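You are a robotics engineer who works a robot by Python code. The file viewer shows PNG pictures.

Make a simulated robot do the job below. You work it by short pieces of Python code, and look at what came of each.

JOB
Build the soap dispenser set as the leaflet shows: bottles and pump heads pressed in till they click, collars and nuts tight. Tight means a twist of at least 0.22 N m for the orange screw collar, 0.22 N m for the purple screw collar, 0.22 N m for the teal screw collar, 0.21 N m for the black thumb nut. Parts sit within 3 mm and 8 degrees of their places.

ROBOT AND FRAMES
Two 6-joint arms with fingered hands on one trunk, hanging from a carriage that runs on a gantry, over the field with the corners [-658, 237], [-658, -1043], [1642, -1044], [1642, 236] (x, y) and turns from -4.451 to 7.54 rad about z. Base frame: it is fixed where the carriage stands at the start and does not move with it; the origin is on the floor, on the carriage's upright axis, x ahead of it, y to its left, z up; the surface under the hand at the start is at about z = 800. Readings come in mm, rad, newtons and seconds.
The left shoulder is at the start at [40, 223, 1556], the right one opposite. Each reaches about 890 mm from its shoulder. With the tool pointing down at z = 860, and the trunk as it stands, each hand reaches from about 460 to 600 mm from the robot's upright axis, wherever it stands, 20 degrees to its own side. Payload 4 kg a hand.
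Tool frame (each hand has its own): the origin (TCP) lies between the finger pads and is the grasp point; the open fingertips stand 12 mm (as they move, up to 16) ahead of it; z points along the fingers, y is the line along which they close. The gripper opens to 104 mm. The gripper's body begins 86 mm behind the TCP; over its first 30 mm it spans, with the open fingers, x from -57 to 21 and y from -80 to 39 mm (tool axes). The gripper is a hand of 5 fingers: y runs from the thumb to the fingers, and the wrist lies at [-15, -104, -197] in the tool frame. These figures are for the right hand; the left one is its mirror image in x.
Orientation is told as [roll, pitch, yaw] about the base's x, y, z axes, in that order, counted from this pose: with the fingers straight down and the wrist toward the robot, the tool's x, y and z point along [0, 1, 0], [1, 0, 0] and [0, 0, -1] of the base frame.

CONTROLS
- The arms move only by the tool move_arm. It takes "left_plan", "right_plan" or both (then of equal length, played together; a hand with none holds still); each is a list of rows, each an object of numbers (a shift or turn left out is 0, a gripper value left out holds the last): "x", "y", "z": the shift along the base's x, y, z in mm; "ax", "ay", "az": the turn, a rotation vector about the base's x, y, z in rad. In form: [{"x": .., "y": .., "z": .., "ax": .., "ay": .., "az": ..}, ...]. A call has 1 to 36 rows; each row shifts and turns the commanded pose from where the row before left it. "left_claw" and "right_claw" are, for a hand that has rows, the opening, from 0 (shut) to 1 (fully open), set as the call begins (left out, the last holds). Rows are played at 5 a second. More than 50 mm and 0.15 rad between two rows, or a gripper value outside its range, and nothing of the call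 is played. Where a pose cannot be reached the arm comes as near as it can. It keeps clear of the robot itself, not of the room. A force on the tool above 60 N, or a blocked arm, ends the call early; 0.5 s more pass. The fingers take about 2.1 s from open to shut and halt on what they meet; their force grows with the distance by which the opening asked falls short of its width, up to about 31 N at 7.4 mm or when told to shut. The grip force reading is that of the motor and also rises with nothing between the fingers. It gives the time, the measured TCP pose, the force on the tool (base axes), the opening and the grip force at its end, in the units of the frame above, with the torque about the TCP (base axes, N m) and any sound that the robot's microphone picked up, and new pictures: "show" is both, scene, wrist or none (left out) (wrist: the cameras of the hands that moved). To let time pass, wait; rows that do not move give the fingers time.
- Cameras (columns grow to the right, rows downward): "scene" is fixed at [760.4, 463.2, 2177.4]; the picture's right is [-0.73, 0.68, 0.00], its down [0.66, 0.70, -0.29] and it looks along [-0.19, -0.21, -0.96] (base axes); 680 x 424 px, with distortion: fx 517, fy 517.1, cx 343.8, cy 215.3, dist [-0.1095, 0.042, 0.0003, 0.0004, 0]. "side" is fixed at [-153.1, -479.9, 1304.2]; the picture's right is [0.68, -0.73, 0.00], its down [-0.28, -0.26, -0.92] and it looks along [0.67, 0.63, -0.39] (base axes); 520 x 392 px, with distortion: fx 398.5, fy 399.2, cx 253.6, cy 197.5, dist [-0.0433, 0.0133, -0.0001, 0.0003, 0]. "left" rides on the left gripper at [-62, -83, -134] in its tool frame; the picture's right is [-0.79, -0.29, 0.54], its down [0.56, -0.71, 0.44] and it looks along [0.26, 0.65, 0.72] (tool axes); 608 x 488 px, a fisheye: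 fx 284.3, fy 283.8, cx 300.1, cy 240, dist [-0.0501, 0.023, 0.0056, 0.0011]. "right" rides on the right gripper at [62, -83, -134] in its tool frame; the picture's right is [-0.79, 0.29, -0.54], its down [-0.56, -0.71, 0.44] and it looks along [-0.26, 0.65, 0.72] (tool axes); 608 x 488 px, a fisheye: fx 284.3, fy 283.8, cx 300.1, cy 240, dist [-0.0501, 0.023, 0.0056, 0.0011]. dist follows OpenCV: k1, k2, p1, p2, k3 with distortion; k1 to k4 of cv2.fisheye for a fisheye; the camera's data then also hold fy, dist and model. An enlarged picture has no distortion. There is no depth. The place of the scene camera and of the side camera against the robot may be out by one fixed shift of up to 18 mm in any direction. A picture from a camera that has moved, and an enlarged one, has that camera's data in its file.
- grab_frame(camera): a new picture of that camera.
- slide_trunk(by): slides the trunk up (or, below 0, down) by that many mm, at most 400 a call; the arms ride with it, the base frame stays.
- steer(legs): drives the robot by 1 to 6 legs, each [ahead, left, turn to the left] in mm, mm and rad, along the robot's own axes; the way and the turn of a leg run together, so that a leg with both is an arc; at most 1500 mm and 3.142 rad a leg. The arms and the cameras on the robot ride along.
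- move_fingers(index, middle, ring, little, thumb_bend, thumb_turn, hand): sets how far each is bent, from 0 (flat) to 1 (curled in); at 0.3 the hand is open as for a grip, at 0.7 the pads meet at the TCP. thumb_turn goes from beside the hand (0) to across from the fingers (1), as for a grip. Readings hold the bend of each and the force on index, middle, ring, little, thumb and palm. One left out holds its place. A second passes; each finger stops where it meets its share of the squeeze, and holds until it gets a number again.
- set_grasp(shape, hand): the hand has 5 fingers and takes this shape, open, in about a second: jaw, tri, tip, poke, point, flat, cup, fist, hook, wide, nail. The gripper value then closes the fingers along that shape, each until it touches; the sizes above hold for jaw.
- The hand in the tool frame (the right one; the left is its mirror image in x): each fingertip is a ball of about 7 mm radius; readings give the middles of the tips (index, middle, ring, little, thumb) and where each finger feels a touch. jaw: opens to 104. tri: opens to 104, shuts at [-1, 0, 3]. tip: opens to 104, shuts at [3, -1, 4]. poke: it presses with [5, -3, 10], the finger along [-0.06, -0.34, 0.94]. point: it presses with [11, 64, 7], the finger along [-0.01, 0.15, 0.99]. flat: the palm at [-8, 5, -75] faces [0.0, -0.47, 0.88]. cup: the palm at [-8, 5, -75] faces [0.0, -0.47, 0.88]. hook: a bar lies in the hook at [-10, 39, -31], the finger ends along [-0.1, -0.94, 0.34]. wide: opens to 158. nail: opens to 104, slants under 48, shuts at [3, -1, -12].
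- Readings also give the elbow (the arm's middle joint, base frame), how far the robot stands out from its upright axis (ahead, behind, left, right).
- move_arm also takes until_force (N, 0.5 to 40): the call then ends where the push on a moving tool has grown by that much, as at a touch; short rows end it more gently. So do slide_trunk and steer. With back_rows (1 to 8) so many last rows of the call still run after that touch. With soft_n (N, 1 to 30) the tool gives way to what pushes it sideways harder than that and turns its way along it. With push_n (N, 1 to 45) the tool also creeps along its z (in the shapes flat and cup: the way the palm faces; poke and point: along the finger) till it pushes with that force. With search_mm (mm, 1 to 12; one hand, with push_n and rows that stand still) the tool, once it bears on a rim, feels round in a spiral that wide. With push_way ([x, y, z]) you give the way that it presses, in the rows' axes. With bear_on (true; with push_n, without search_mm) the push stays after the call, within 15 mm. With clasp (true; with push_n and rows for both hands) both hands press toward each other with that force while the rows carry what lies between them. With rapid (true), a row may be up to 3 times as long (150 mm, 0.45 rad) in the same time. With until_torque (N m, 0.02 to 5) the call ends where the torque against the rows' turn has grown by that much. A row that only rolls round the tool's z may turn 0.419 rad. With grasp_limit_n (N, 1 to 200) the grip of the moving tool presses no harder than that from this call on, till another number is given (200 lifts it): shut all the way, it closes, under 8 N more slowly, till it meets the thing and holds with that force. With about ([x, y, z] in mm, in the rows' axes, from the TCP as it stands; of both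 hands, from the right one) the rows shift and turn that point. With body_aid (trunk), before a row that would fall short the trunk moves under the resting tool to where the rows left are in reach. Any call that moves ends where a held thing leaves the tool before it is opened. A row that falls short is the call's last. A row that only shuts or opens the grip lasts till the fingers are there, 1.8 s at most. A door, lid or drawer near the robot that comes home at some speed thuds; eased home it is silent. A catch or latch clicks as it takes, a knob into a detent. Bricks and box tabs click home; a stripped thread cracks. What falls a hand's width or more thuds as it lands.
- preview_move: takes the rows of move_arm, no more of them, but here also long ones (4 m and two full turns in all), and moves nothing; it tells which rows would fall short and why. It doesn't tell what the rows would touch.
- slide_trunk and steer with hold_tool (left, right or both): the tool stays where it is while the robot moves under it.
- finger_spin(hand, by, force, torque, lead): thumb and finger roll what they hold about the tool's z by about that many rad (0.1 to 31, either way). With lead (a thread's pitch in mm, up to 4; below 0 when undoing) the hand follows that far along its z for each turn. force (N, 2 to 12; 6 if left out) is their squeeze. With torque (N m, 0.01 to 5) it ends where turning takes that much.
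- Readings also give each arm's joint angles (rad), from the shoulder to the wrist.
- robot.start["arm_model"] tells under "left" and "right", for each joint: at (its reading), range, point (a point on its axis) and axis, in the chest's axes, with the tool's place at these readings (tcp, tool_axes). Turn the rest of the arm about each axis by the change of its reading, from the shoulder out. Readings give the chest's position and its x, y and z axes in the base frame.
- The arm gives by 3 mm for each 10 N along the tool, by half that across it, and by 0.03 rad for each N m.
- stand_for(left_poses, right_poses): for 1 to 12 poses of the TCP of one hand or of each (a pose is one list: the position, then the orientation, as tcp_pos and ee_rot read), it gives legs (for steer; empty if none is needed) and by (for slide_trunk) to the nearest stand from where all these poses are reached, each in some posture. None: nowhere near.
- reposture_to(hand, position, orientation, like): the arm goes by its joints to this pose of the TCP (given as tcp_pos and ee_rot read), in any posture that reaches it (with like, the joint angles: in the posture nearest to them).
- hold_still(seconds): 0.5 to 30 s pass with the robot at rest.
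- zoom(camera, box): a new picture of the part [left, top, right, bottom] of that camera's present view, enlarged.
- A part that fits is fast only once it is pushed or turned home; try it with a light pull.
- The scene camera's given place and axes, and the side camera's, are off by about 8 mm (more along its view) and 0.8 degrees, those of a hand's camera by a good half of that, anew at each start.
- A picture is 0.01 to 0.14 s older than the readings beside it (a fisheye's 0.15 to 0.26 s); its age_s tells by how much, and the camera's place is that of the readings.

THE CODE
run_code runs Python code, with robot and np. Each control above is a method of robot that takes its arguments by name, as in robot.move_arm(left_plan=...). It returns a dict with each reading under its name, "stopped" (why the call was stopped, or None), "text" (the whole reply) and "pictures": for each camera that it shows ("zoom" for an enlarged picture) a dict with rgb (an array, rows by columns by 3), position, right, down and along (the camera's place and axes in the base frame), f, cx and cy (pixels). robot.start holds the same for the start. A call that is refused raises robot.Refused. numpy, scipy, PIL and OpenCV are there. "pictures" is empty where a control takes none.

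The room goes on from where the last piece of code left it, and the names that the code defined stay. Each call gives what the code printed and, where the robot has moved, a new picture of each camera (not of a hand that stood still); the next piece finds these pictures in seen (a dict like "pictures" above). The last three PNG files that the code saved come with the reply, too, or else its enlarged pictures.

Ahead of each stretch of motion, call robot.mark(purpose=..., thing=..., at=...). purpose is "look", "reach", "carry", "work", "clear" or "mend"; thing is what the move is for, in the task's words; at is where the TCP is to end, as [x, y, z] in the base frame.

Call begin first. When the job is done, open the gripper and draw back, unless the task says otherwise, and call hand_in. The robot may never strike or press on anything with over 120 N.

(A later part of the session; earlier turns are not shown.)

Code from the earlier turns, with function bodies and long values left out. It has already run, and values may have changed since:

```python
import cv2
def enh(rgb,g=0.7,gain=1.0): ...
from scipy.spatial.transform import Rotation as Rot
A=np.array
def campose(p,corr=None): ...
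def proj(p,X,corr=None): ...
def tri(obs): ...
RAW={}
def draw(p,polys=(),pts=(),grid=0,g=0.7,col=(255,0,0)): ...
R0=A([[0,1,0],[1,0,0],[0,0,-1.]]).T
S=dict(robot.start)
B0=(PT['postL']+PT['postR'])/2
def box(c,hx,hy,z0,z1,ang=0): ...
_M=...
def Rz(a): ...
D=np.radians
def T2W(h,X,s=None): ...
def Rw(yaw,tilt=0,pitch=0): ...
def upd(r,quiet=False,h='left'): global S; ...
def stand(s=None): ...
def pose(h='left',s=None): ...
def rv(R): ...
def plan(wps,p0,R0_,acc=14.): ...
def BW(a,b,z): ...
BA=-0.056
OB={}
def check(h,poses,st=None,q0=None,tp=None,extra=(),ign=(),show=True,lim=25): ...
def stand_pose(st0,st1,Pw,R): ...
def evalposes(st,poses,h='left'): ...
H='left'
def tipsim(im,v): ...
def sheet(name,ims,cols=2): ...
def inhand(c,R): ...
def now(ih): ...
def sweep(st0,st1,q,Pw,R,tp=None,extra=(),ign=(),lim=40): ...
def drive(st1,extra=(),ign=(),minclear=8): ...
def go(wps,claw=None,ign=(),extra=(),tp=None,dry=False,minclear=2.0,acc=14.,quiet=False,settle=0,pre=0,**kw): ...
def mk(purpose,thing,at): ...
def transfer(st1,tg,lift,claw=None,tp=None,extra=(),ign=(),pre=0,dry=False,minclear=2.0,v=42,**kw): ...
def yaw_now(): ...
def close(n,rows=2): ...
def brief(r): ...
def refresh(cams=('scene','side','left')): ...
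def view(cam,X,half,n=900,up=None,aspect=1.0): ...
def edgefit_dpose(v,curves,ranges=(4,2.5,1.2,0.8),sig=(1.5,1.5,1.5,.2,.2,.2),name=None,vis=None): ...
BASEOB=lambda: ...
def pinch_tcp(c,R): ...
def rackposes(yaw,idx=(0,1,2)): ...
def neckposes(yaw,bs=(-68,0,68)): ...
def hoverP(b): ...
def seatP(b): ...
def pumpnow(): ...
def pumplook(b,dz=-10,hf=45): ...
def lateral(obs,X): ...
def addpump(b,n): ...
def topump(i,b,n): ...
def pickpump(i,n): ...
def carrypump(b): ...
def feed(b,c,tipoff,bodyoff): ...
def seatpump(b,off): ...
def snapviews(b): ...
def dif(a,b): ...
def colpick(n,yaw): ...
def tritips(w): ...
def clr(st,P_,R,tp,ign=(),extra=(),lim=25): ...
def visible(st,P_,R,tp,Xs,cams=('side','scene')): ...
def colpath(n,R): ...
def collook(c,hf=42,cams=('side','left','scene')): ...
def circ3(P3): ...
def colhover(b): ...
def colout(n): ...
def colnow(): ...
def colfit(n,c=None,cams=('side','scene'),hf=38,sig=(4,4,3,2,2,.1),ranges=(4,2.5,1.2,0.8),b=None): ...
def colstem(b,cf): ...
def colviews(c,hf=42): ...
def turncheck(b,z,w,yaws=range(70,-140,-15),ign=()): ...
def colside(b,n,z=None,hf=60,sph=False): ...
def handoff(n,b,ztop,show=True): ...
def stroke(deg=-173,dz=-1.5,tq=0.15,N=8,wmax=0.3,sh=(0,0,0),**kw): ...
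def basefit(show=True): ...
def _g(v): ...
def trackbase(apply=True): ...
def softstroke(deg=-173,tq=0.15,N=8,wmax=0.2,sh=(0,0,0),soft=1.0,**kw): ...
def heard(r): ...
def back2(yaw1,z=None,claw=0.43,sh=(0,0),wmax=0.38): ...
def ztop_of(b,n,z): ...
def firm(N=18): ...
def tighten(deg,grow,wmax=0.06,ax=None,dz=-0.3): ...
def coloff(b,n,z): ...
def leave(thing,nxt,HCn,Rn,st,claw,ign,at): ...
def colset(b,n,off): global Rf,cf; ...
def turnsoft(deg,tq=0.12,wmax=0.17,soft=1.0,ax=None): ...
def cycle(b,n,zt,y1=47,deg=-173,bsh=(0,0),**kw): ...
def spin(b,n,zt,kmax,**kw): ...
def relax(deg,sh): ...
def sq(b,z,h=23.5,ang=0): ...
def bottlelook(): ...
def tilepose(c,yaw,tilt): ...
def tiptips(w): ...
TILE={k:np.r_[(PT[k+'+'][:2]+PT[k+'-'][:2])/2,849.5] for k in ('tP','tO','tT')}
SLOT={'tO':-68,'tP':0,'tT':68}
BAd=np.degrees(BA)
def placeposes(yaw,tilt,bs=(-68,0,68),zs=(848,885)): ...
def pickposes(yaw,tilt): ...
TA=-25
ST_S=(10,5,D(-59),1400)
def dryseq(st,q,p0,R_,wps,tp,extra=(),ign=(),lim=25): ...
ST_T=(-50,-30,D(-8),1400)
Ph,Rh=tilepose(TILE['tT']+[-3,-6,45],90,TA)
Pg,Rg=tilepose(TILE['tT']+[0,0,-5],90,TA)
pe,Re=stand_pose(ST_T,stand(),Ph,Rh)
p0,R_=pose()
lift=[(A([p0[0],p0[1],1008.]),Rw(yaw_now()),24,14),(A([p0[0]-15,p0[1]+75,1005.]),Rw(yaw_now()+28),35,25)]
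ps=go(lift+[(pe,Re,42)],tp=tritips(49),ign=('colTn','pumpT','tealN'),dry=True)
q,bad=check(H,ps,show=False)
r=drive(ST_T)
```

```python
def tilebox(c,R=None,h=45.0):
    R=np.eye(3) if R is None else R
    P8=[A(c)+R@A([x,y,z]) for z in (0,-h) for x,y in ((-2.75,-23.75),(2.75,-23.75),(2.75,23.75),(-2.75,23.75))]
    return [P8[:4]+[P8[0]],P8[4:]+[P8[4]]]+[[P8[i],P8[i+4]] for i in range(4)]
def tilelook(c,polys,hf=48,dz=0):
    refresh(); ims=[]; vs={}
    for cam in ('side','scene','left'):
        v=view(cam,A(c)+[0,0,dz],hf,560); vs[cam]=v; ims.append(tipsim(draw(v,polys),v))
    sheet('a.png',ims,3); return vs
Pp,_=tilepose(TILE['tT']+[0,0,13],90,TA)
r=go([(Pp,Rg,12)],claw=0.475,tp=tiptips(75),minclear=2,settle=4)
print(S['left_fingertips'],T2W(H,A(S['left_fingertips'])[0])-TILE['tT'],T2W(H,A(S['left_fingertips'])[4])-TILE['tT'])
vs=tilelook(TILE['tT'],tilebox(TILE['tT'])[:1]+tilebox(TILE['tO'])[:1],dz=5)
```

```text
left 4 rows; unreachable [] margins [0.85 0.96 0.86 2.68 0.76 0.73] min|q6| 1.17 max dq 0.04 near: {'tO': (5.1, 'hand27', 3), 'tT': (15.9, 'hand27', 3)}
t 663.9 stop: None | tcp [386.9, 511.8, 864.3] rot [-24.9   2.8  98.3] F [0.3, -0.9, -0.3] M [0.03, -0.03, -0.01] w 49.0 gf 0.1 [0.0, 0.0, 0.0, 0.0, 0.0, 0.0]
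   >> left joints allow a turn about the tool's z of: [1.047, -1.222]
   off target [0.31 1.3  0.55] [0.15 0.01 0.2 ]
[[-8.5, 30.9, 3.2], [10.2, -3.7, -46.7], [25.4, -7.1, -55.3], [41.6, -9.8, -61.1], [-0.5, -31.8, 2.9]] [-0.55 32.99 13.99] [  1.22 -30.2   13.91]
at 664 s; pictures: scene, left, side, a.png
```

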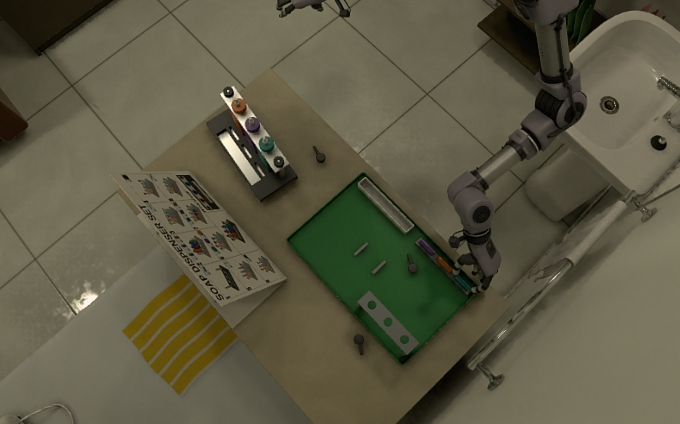

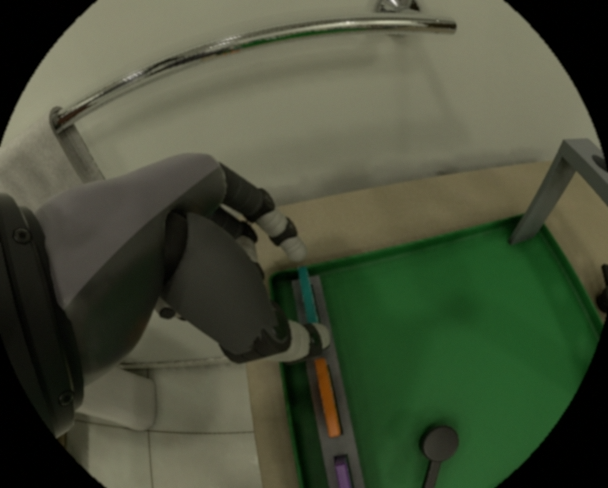

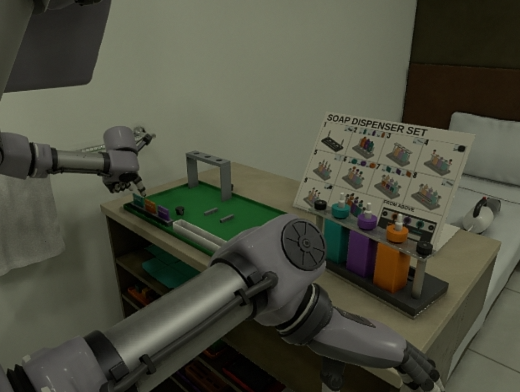

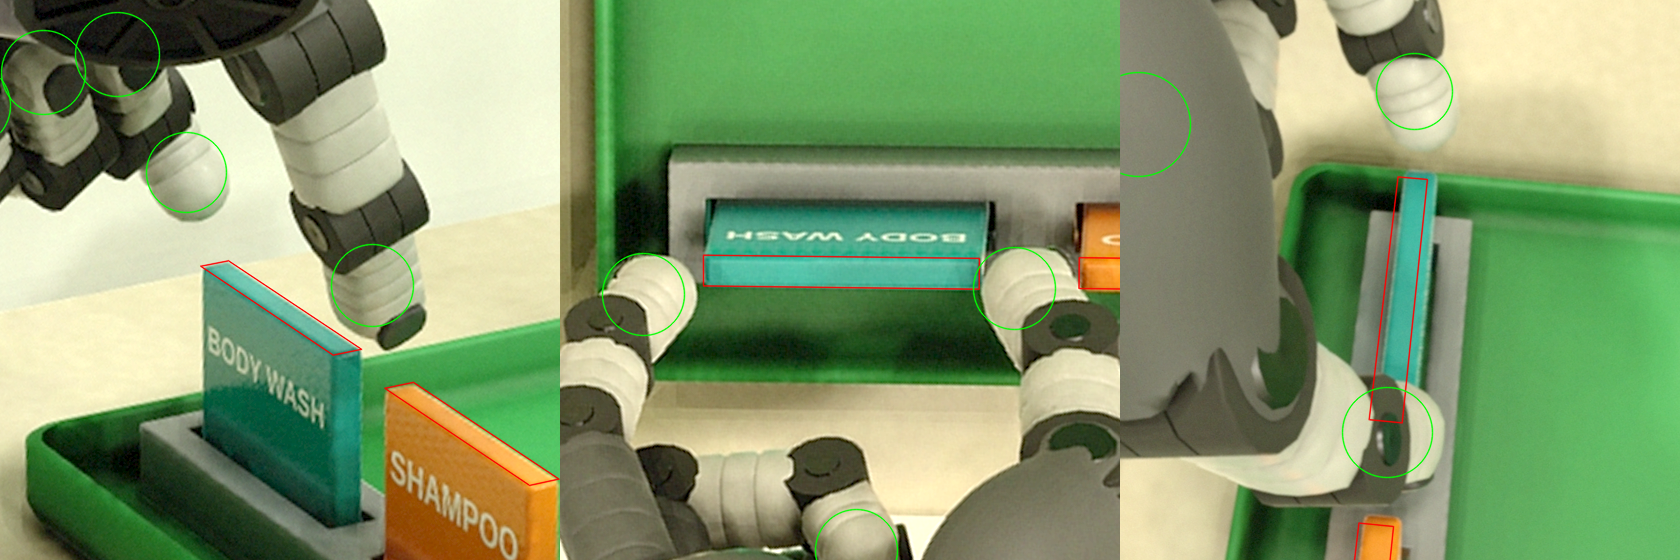

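```python
I_,e1=tri([(vs['side'],(188,181)),(vs['scene'],(95,294))]); T_,e2=tri([(vs['side'],(378,297)),(vs['scene'],(462,288))])
print(I_-TILE['tT'],e1,T_-TILE['tT'],e2)
ims=[]
for cam in ('side','scene'):
    v=view(cam,TILE['tT']+[0,-32,8],20,560); im=draw(v,tilebox(TILE['tT'])[:1]+tilebox(TILE['tO'])[:1]); u=proj(v,T_); cv2.circle(im,(int(u[0]),int(u[1])),int(7.3/v['mmpp']),(0,0,255),1,cv2.LINE_AA); ims.append(im)
v=view('scene',TILE['tT']+[0,32,8],20,560); im=draw(v,tilebox(TILE['tT'])[:1]); u=proj(v,I_); cv2.circle(im,(int(u[0]),int(u[1])),int(7.3/v['mmpp']),(0,0,255),1,cv2.LINE_AA); ims.append(im)
sheet('a.png',ims,3)
```

```text
[-0.9  31.28 12.91] [0.19, 0.19] [  1.21 -31.6   12.47] [0.29, 0.29]
at 664 s; pictures: a.png
```

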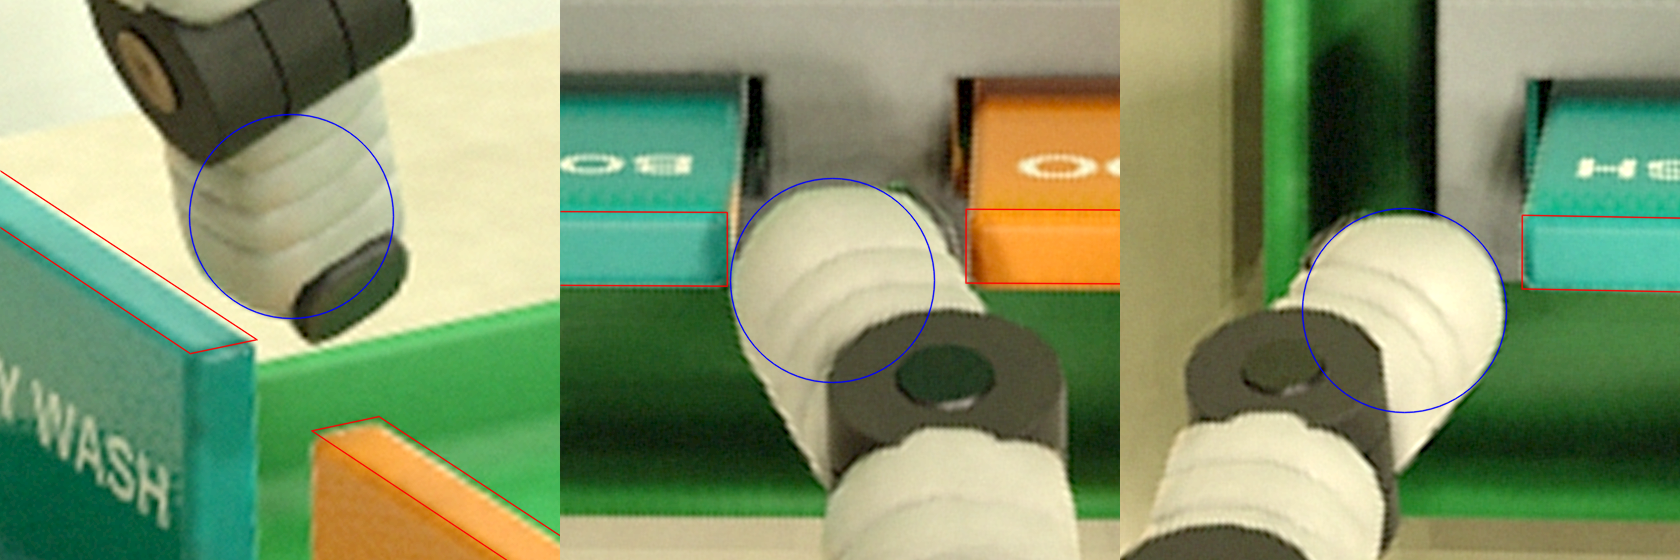

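```python
def pinchdown(I_,T_,c,depth=5.5,yoff=0.0):
    p0,R_=pose(); m=(I_+T_)/2; d=I_-T_; ang=np.arctan2(d[0],d[1])
    Rn=Rz(ang)@R_; sh=A([c[0],c[1]+yoff,0])-[m[0],m[1],0]; P1=m+sh+Rz(ang)@(p0-m)
    print('   turn',np.degrees(ang),'shift',sh)
    r=go([(P1+[0,0,-3],Rn,3,1.5),(P1+[0,0,c[2]-depth-m[2]],Rn,4.5)],acc=3,minclear=-10,until_force=3); brief(r); return r
r=pinchdown(I_,T_,TILE['tT'],yoff=-0.3)
if not r['stopped']:
    r=close(8,rows=2); brief(r); print(S['left_fingertips'])
vs=tilelook(TILE['tT'],tilebox(TILE['tT'])[:1]+tilebox(TILE['tO'])[:1],dz=-5)
```

```text
turn -1.9244525214161554 shift [-0.15 -0.14  0.  ]
left 8 rows; unreachable [] margins [0.89 0.94 0.98 2.65 0.85 0.76] min|q6| 1.09 max dq 0.02 near: {'tO': (2.1, 'hand27', 7), 'tT': (-1.8, 'hand27', 7), 'holder': (18.0, 'hand27', 7), 'rim4': (24.6, 'hand11', 7)}
t 665.8 stop: None | tcp [386.8, 512.6, 846.6] rot [-25.    2.8  96.2] F [0.8, 0.1, -0.4] M [-0.01, 0.0, 0.02] w 49.3 gf 0.1 [0.0, 0.0, 0.1, 0.0, 0.0, 0.0]
   >> left joints allow a turn about the tool's z of: [0.873, -1.222]
   off target [0.01 0.77 0.49] [ 0.02 -0.17 -0.19]
t 665.8 yaw 96.2 z 846.6 toolF [-0.56  0.03  0.7 ] Mz 0.02 w 49.3 [0.0, 0.0, 0.1, 0.0, 0.0, 0.0] |  []
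t 667.2 yaw 96.3 z 846.5 toolF [-0.1  -0.21 -0.5 ] Mz -0.04 w 42.9 [7.3, 0.0, 0.0, 0.0, 7.4, 0.0] |  []
[[-8.3, 28.1, 4.2], [9.5, -4.8, -53.0], [26.0, -7.2, -61.2], [42.2, -10.5, -66.2], [1.5, -29.5, 2.5]]
at 667 s; pictures: scene, left, side, a.png
```

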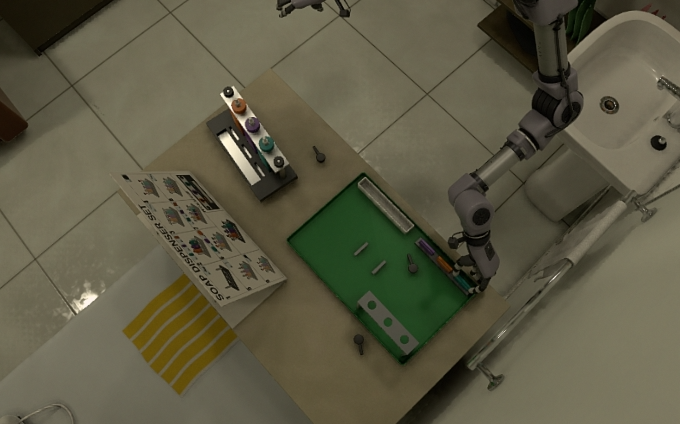

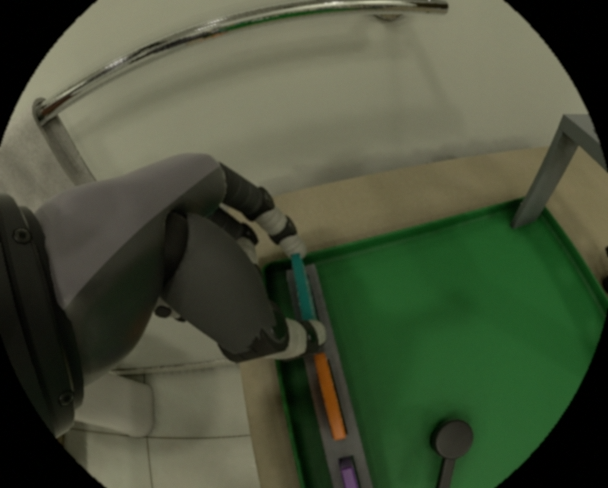

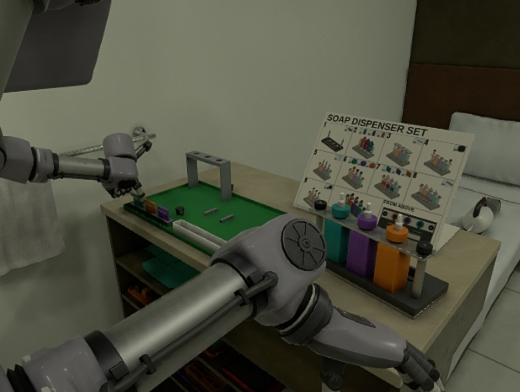

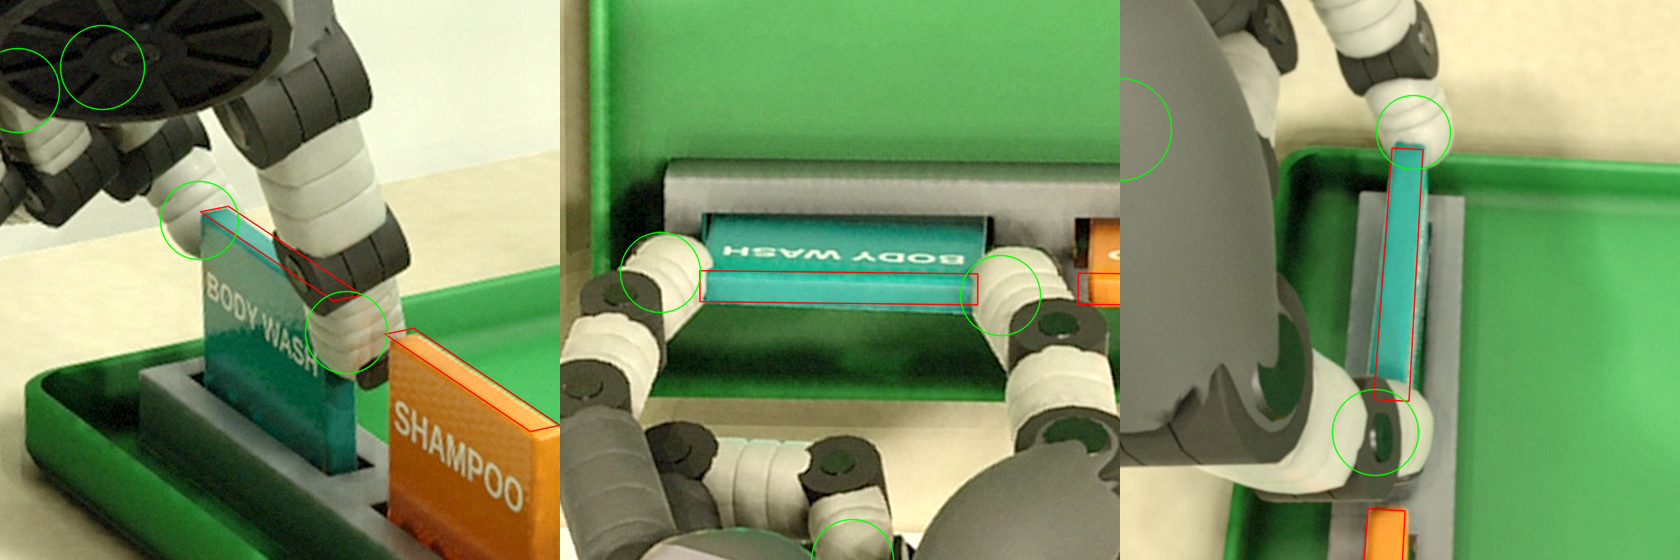

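```python
import inspect
print(pose(),stand())
print(list(OB.keys()))
print(TILE,SLOT)
```

```text
(array([386.7, 512.5, 846.5]), array([[-0.9 , -0.11,  0.43],
       [-0.12,  0.99,  0.  ],
       [-0.42, -0.05, -0.9 ]])) (-49.3, -31.3, np.float64(-0.12624040394022554), 1401.2)
['table', 'gtray', 'rim1', 'rim2', 'rim3', 'rim4', 'base', 'postL', 'postR', 'tray', 'holder', 'tP', 'tO', 'tT', 'headA', 'headB', 'headC', 'rail', 'towel', 'wall', 'sink', 'leaflet', 'orange', 'orangeN', 'purple', 'purpleN', 'teal', 'tealN', 'plate', 'nutR', 'rack', 'rleg1', 'rleg2', 'blk1', 'blk2', 'nutL', 'pumpO', 'pumpP', 'pumpT', 'colOn', 'colPn', 'colTn']
{'tP': array([391.82, 380.84, 849.5 ]), 'tO': array([392.27, 446.04, 849.5 ]), 'tT': array([391.94, 510.69, 849.5 ])} {'tO': -68, 'tP': 0, 'tT': 68}
at 667 s; pictures: none, as the robot has not moved
```

```python
refresh()
ims=[enh(RAW[c]['rgb'],0.7) for c in ('scene','side','left')]
ims=[cv2.resize(i,None,fx=1.4,fy=1.4) for i in ims]
sheet('a.png',ims,2)
```

```text
at 667 s; pictures: a.png
```

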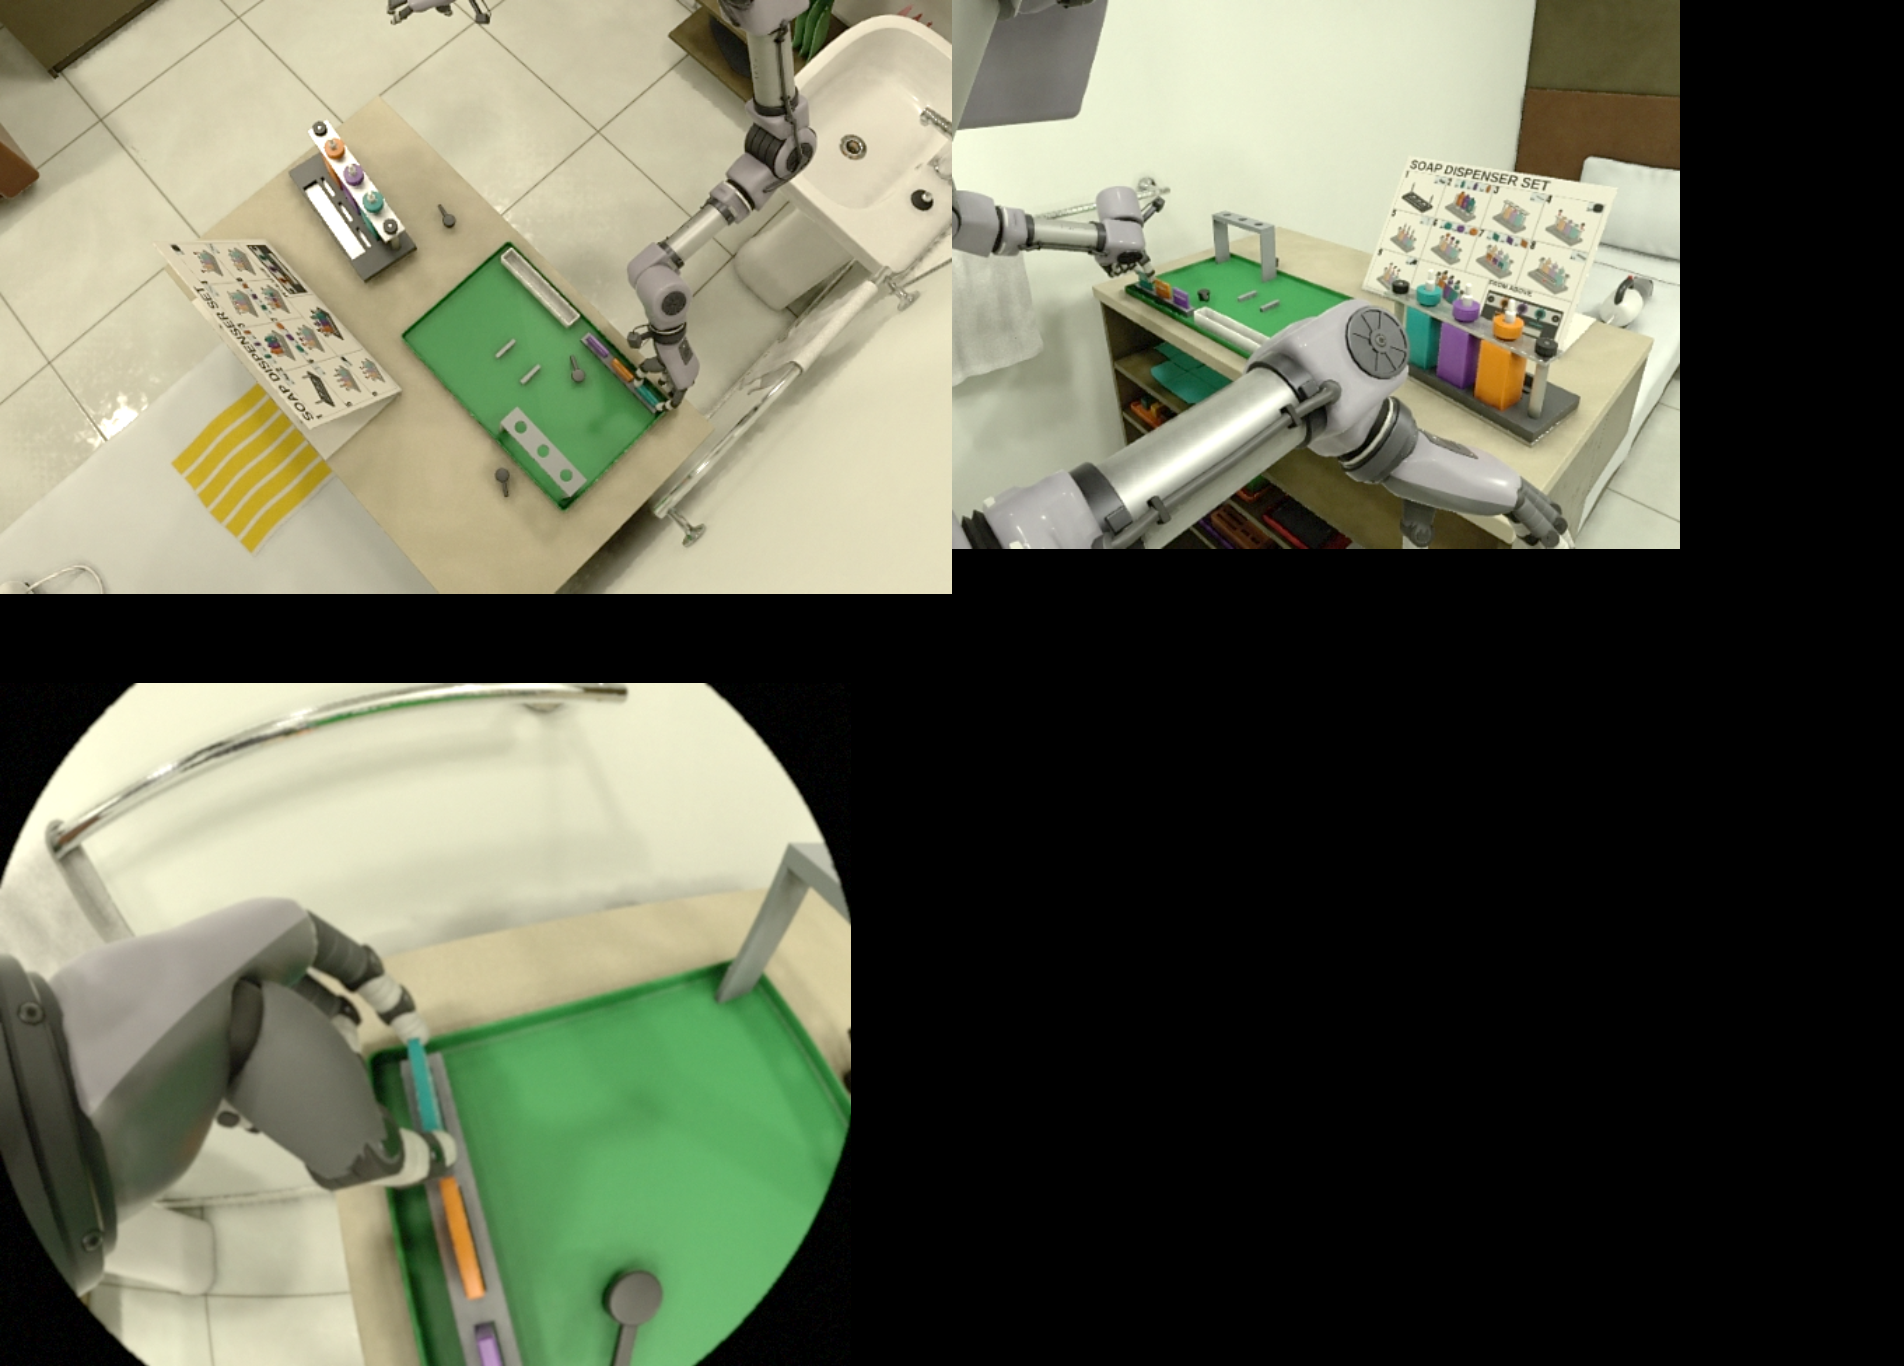

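```python
p0,R_=pose()
ctop=A([391.2,510.7,849.5]); IH=inhand(ctop,np.eye(3))
def tileextra(ih,h=45):
    return [(ih[0]+ih[1]@A([0,y,-z]),3.0) for y in (-21,0,21) for z in (3,22,h-3)]
EX=tileextra(IH)
tT=OB.pop('tT',None)
tp=tiptips(43)
for a_,z_ in ((42.2,848),(42.2,875),(50,880),(60,900),(70,910)):
    P_,R=tilepose(BW(a_,68,z_),BAd-90,-25)
    print(a_,z_,P_,clr(ST_S,P_,R,tp,extra=EX))
tg=tilepose(BW(70,68,910),BAd-90,-25)
transfer(ST_S,tg,[(p0+[0,0,45],R_,14,14)],tp=tp,extra=EX,ign=('holder','gtray','table'),dry=True)
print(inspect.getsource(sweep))
```

```text
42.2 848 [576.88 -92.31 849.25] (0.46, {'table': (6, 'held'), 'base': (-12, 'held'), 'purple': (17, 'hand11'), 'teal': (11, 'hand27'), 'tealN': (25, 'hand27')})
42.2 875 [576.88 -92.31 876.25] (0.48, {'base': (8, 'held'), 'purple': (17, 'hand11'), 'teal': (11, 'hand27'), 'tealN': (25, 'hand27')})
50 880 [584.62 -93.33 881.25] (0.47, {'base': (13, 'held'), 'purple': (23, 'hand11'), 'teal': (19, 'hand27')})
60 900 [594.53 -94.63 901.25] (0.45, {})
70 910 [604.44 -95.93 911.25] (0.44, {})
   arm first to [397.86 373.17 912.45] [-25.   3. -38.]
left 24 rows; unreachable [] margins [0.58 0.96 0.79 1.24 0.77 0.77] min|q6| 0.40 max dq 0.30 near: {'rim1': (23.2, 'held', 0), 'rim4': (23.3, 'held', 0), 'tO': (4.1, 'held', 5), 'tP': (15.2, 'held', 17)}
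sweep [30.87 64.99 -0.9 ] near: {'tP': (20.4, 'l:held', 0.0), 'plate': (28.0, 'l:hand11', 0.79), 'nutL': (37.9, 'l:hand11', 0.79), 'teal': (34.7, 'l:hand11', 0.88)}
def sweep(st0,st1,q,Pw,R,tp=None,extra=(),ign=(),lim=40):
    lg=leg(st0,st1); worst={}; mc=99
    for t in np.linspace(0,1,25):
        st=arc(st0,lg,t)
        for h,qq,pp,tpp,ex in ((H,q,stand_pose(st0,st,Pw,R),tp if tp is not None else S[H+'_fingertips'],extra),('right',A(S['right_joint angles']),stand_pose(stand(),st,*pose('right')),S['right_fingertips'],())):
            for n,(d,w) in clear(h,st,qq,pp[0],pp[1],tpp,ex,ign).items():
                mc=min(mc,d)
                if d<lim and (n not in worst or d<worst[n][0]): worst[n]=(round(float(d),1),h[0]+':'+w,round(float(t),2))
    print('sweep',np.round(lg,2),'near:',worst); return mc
at 667 s; pictures: none, as the robot has not moved
```

```python
tg=tilepose(BW(64,68,905),BAd-90,-25)
P1,R1=tilepose(BW(42.2,68,848),BAd-90,-25)
mk('carry','teal label tile',P1)
pe,Re=stand_pose(ST_S,stand(),*tg); pe
wps=[(p0+[0,0,22],R_,7,5),(p0+[0,0,66],R_,22,16),(pe,Re,42)]
ps=go(wps,tp=tp,extra=EX,ign=('holder','gtray','table'),dry=True); q,bad=check(H,ps,show=False)
mc=sweep(stand(),ST_S,q,pe,Re,tp=tp,extra=EX,ign=('holder','gtray','table'))
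assert mc>14 and not bad
r=go(wps,tp=tp,extra=EX,ign=('holder','gtray','table'),settle=2); print(heard(r)); brief(r)
c,Rt=now(IH)
vs=tilelook(c,tilebox(c,Rt),hf=55,dz=-15)
```

```text
left 26 rows; unreachable [] margins [0.54 0.96 0.75 1.25 0.77 0.76] min|q6| 0.38 max dq 0.31 near: {'rim1': (23.2, 'held', 0), 'rim4': (23.3, 'held', 0), 'tO': (6.1, 'hand27', 0), 'tP': (15.4, 'held', 25)}
sweep [30.87 64.99 -0.9 ] near: {'tP': (15.4, 'l:held', 0.0), 'plate': (24.2, 'l:hand11', 0.79), 'nutL': (34.3, 'l:hand11', 0.79), 'postL': (36.4, 'l:hand11', 0.79), 'base': (38.9, 'l:held', 1.0), 'teal': (28.8, 'l:hand11', 0.88), 'purple': (36.1, 'l:hand11', 1.0)}
left 26 rows; unreachable [] margins [0.54 0.96 0.75 1.25 0.77 0.76] min|q6| 0.38 max dq 0.31 near: {'rim1': (23.2, 'held', 0), 'rim4': (23.3, 'held', 0), 'tO': (6.1, 'hand27', 0), 'tP': (15.4, 'held', 25)}
t 673.0 stop: None | tcp [393.8, 369.5, 905.5] rot [-24.6   2.7 -38. ] F [1.1, 0.3, -0.9] M [0.03, 0.01, -0.04] w 42.8 gf 8.1 [7.6, 0.1, 0.1, 0.1, 7.7, 0.0]
   >> left joints allow a turn about the tool's z of: [0.873, -2.269]
   off target [ 0.23  0.52 -1.95] [ 0.04 -0.3  -0.4 ]
[]
t 673.0 yaw -38.0 z 905.5 toolF [1.19 0.72 0.41] Mz -0.04 w 42.8 [7.6, 0.1, 0.1, 0.1, 7.7, 0.0] |  []
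at 673 s; pictures: scene, left, side, a.png
```

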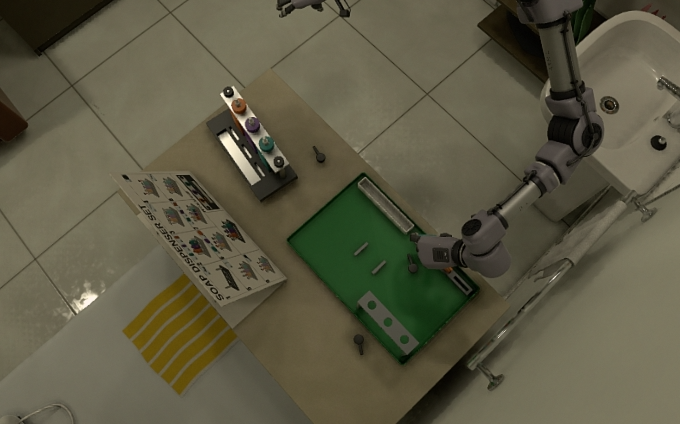

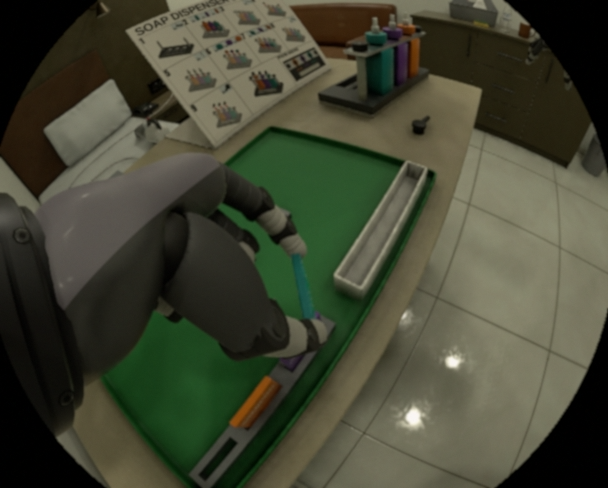

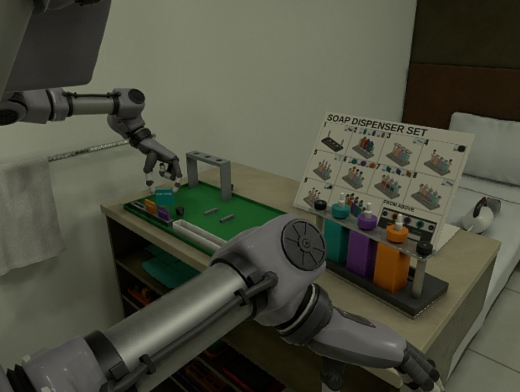

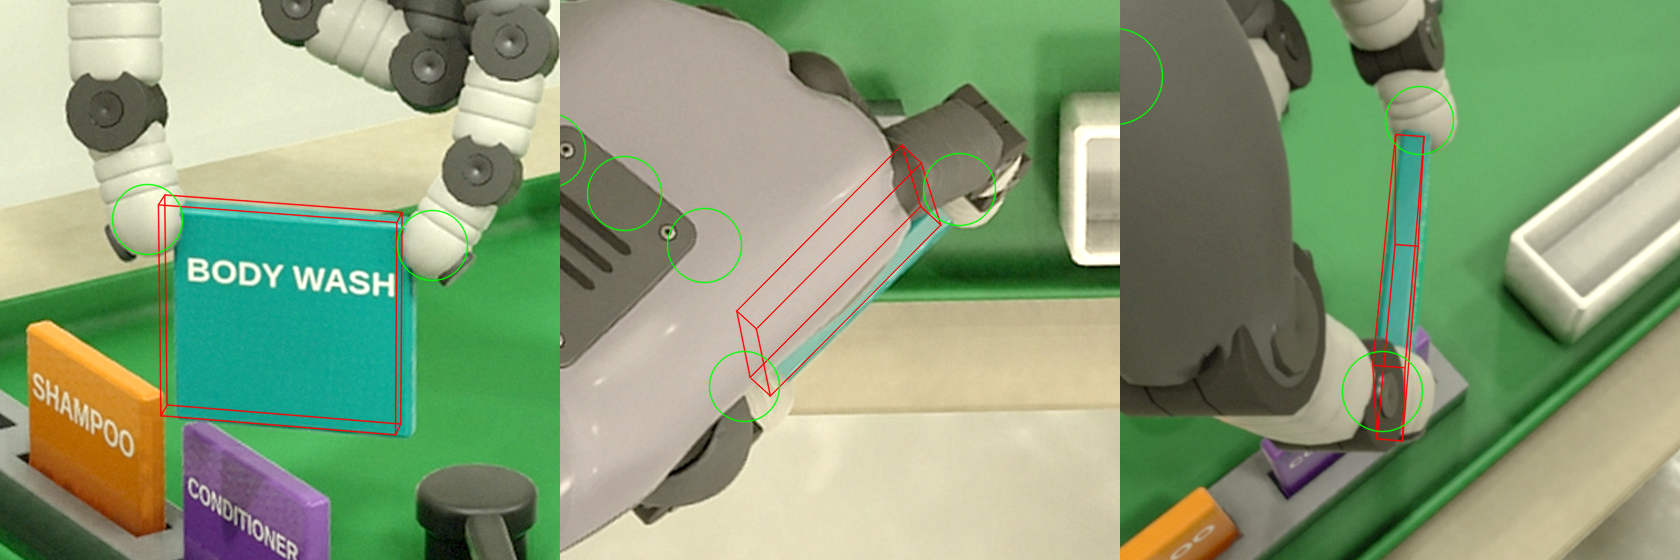

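```python
VS_T0=vs; POSE_T0=pose()
r=drive(ST_S,extra=EX,ign=('holder','gtray','table')); print(heard(r))
c,Rt=now(IH); print(c,np.degrees(Rot.from_matrix(Rt).as_euler('xyz')), Rz(D(-BAd))@(c-A([B0[0],B0[1],0])))
def slotlines(b,a=42.2,z=826.6):
    return [[BW(a+x,b+y,z) for x,y in ((-3.5,-24.75),(3.5,-24.75),(3.5,24.75),(-3.5,24.75),(-3.5,-24.75))]]
refresh(); ims=[]; vs={}
for cam in ('side','scene','left'):
    v=view(cam,(c+BW(42.2,68,826.6))/2,75,620); vs[cam]=v; ims.append(tipsim(draw(v,tilebox(c,Rt)+slotlines(68)+slotlines(0)),v))
sheet('a.png',ims,3)
```

```text
sweep [30.87 64.99 -0.9 ] near: {'tP': (13.4, 'l:held', 0.04), 'plate': (25.7, 'l:hand11', 0.79), 'nutL': (35.7, 'l:hand11', 0.79), 'base': (36.9, 'l:held', 0.92), 'postL': (36.9, 'l:hand11', 0.79), 'teal': (29.3, 'l:hand11', 0.88), 'purple': (36.7, 'l:hand11', 1.0)}
t 675.8 stop: None | tcp [599.5, -88.4, 906.5] rot [-24.7   2.7 -89.1] F [0.9, 0.0, -0.1] M [0.0, 0.0, -0.02] w 42.6 gf 8.4 [7.8, 0.0, 0.0, 0.0, 7.7, 0.0]
   stand [  10.9    6.4  -58.4 1401. ]
[]
[595.17 -86.18 909.47] [  0.08   0.35 174.57] [ 64.89  76.66 909.47]
at 676 s; pictures: scene, right, left, side, a.png
```

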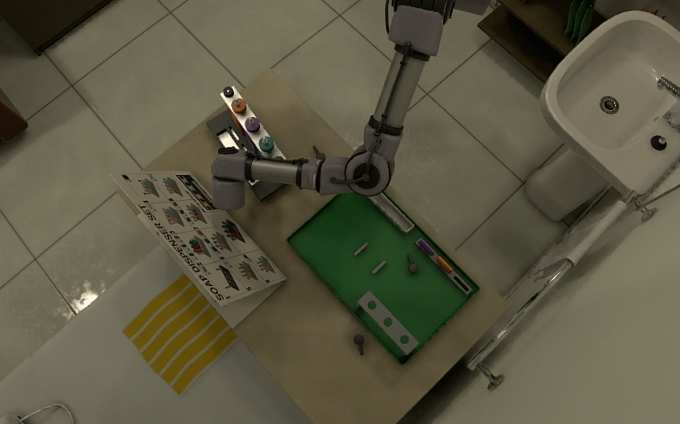

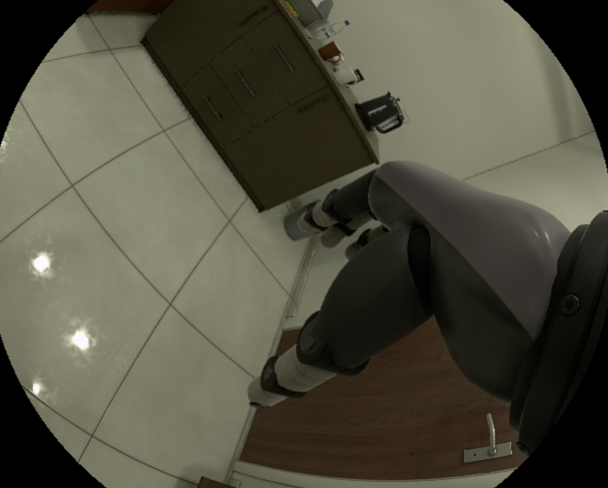

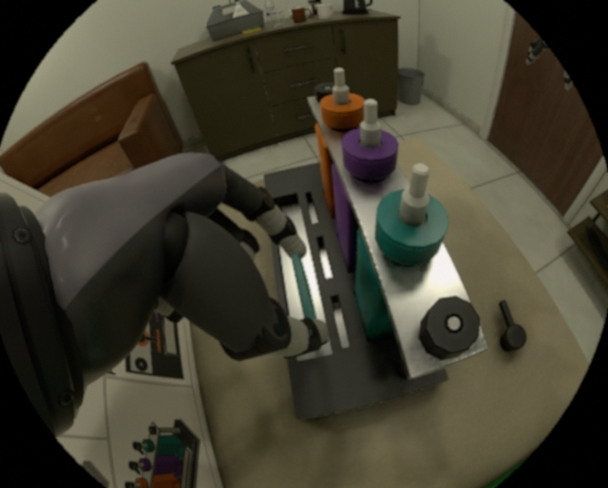

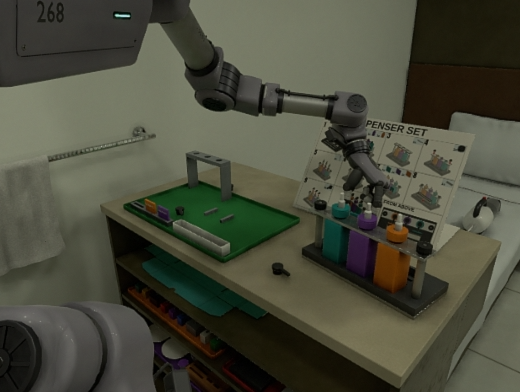

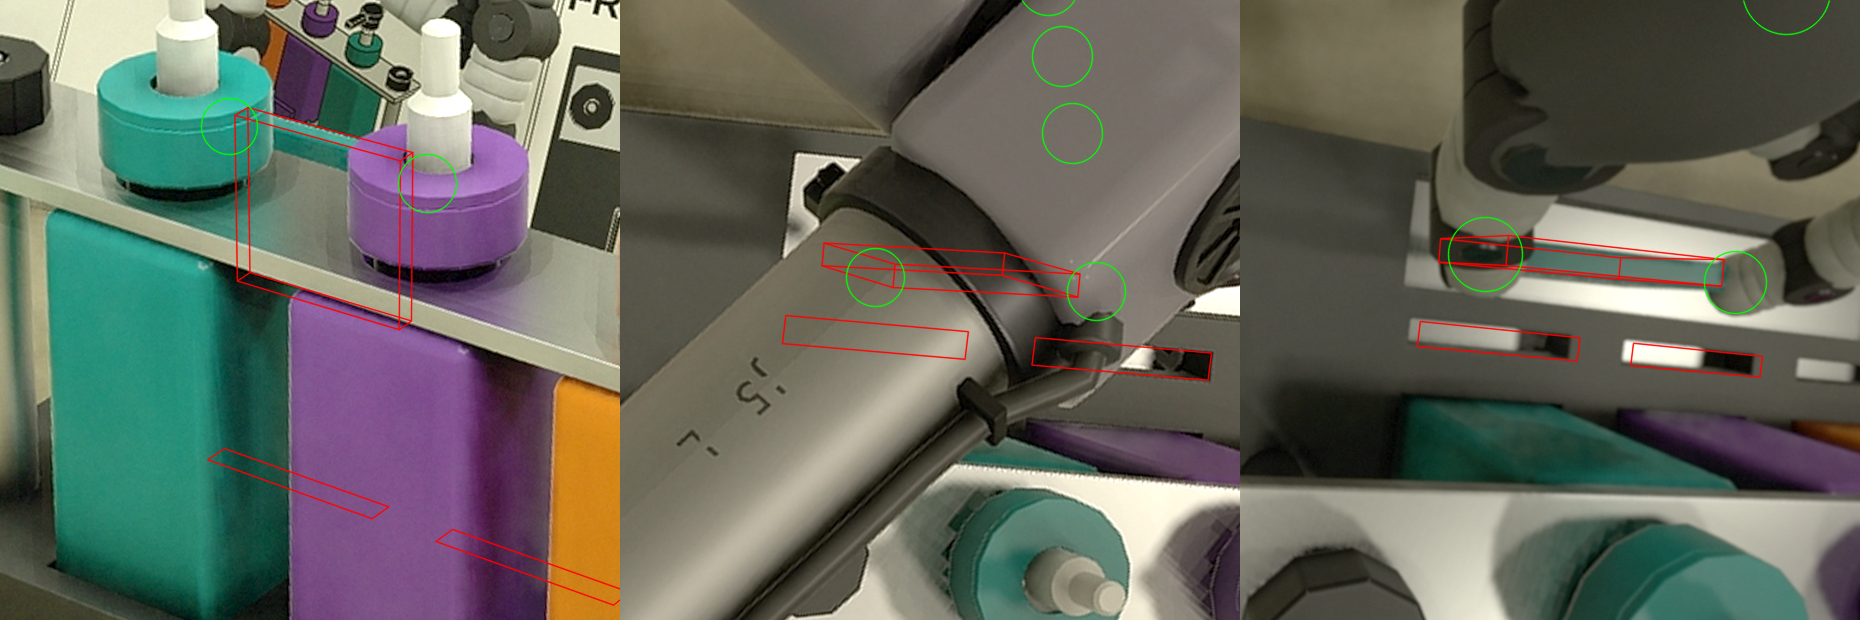

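```python
tpn=A(S['left_fingertips']); mid=(tpn[0]+tpn[4])/2
up=IH[1][:,2]
IH=(mid+up*5.5,IH[1]); print(IH[0])
def front_lines(z=826.6):
    L=[box(BW(29.7,0,0),62.4,145,z,z,BA)[0],box(BW(70.3,0,0),15.7,95.8,z,z,BA)[0]]
    for b in(-68,0,68): L+=[box(BW(42.2,b,0),3.5,24.75,z,z,BA)[0]]
    return L
c,Rt=now(IH)
v=view('left',BW(45,40,830),135,1300)
sheet('a.png',[tipsim(draw(v,front_lines()+tilebox(c,Rt)+box(BW(0,0,0),21.7,140,925.7,925.7,BA)[:1]),v)])
```

```text
[-7.02 -0.47 -1.13]
at 676 s; pictures: a.png
```

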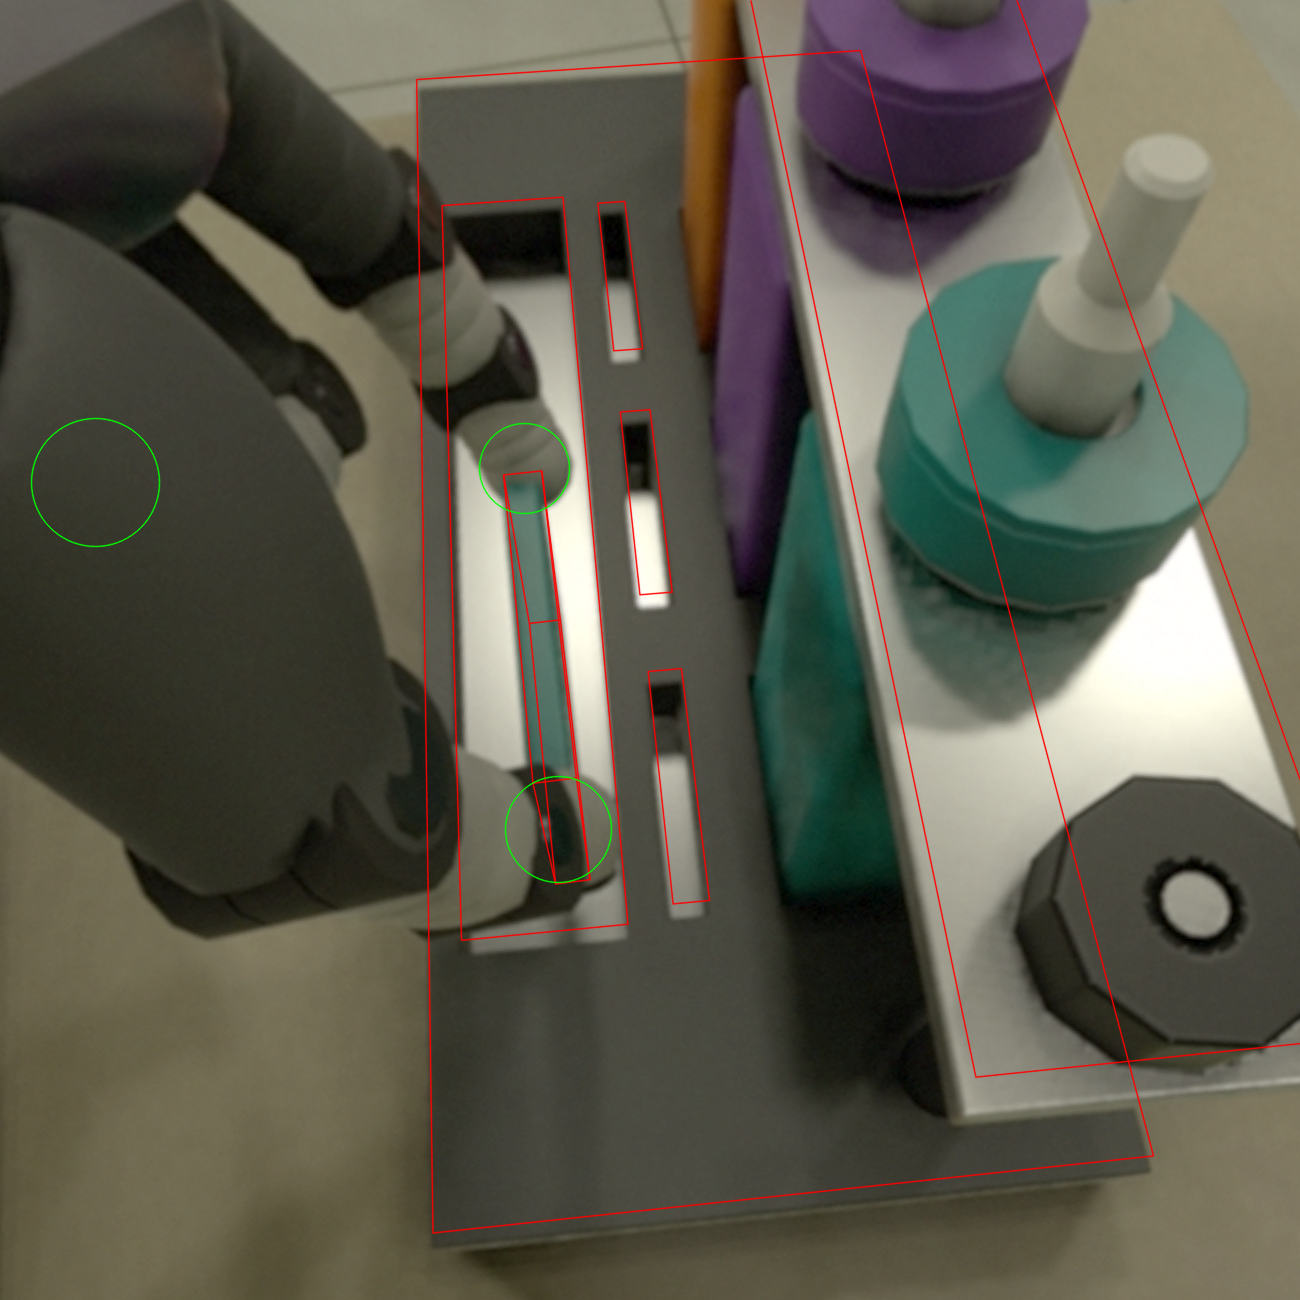

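```python
def slotcurves(z=826.6):
    L=[[BW(30,-145,z),BW(92.1,-145,z),BW(92.1,145,z),BW(20,145,z)],box(BW(70.3,0,0),15.7,95.8,z,z,BA)[0]]
    for b in(-68,0,68): L+=[box(BW(42.2,b,0),3.5,24.75,z,z,BA)[0]]
    return L
def handslot(b,name='a.png',done=()):
    """true pose of the held tile by the hand camera, against the base's edges"""
    c,Rt=now(IH); v=view('left',BW(45,b-25,830),135,1100)
    vis=[(c+Rt@A([0,y,-z]),4.) for y in np.arange(-22,23,4) for z in np.arange(2,45,4)]
    vis+=[(BW(42.2,bb+y,z),4.) for bb in done for y in np.arange(-22,23,4) for z in np.arange(828,855,4)]
    dp=edgefit_dpose(v,slotcurves(),sig=(4,4,2,.3,.3,.3),name=name,vis=vis,ranges=(4,2.5,1.2,0.8))
    w=dict(v); w['dpose']=dp
    C0,R0c=campose(v); C1,R1c=campose(w); dR=R1c@R0c.T
    c1=C1+dR@(c-C0); R1=dR@Rt
    print('   tile moves by',Rz(-BA)@(c1-c),np.degrees(rv(dR)))
    return c1,R1,w
def toB(X): return Rz(-BA)@(A(X)-A([B0[0],B0[1],0]))
c1,R1,w=handslot(68); print(toB(c1),np.degrees(Rot.from_matrix(Rz(-BA)@R1).as_euler('xyz')))
v=view('side',c1-[0,0,5],40,600); sheet('b.png',[draw(v,tilebox(c1,R1))])
```

```text
   camera shift [-1.06 -3.34  3.22  0.34  0.01  0.11] 375 pts, median |e| 0.21
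   tile moves by [-0.62 -2.59  2.75] [0.34 0.01 0.11]
[ 62.96  71.84 913.23] [  -0.26    0.31 -177.84]
at 676 s; pictures: a.png, b.png
```

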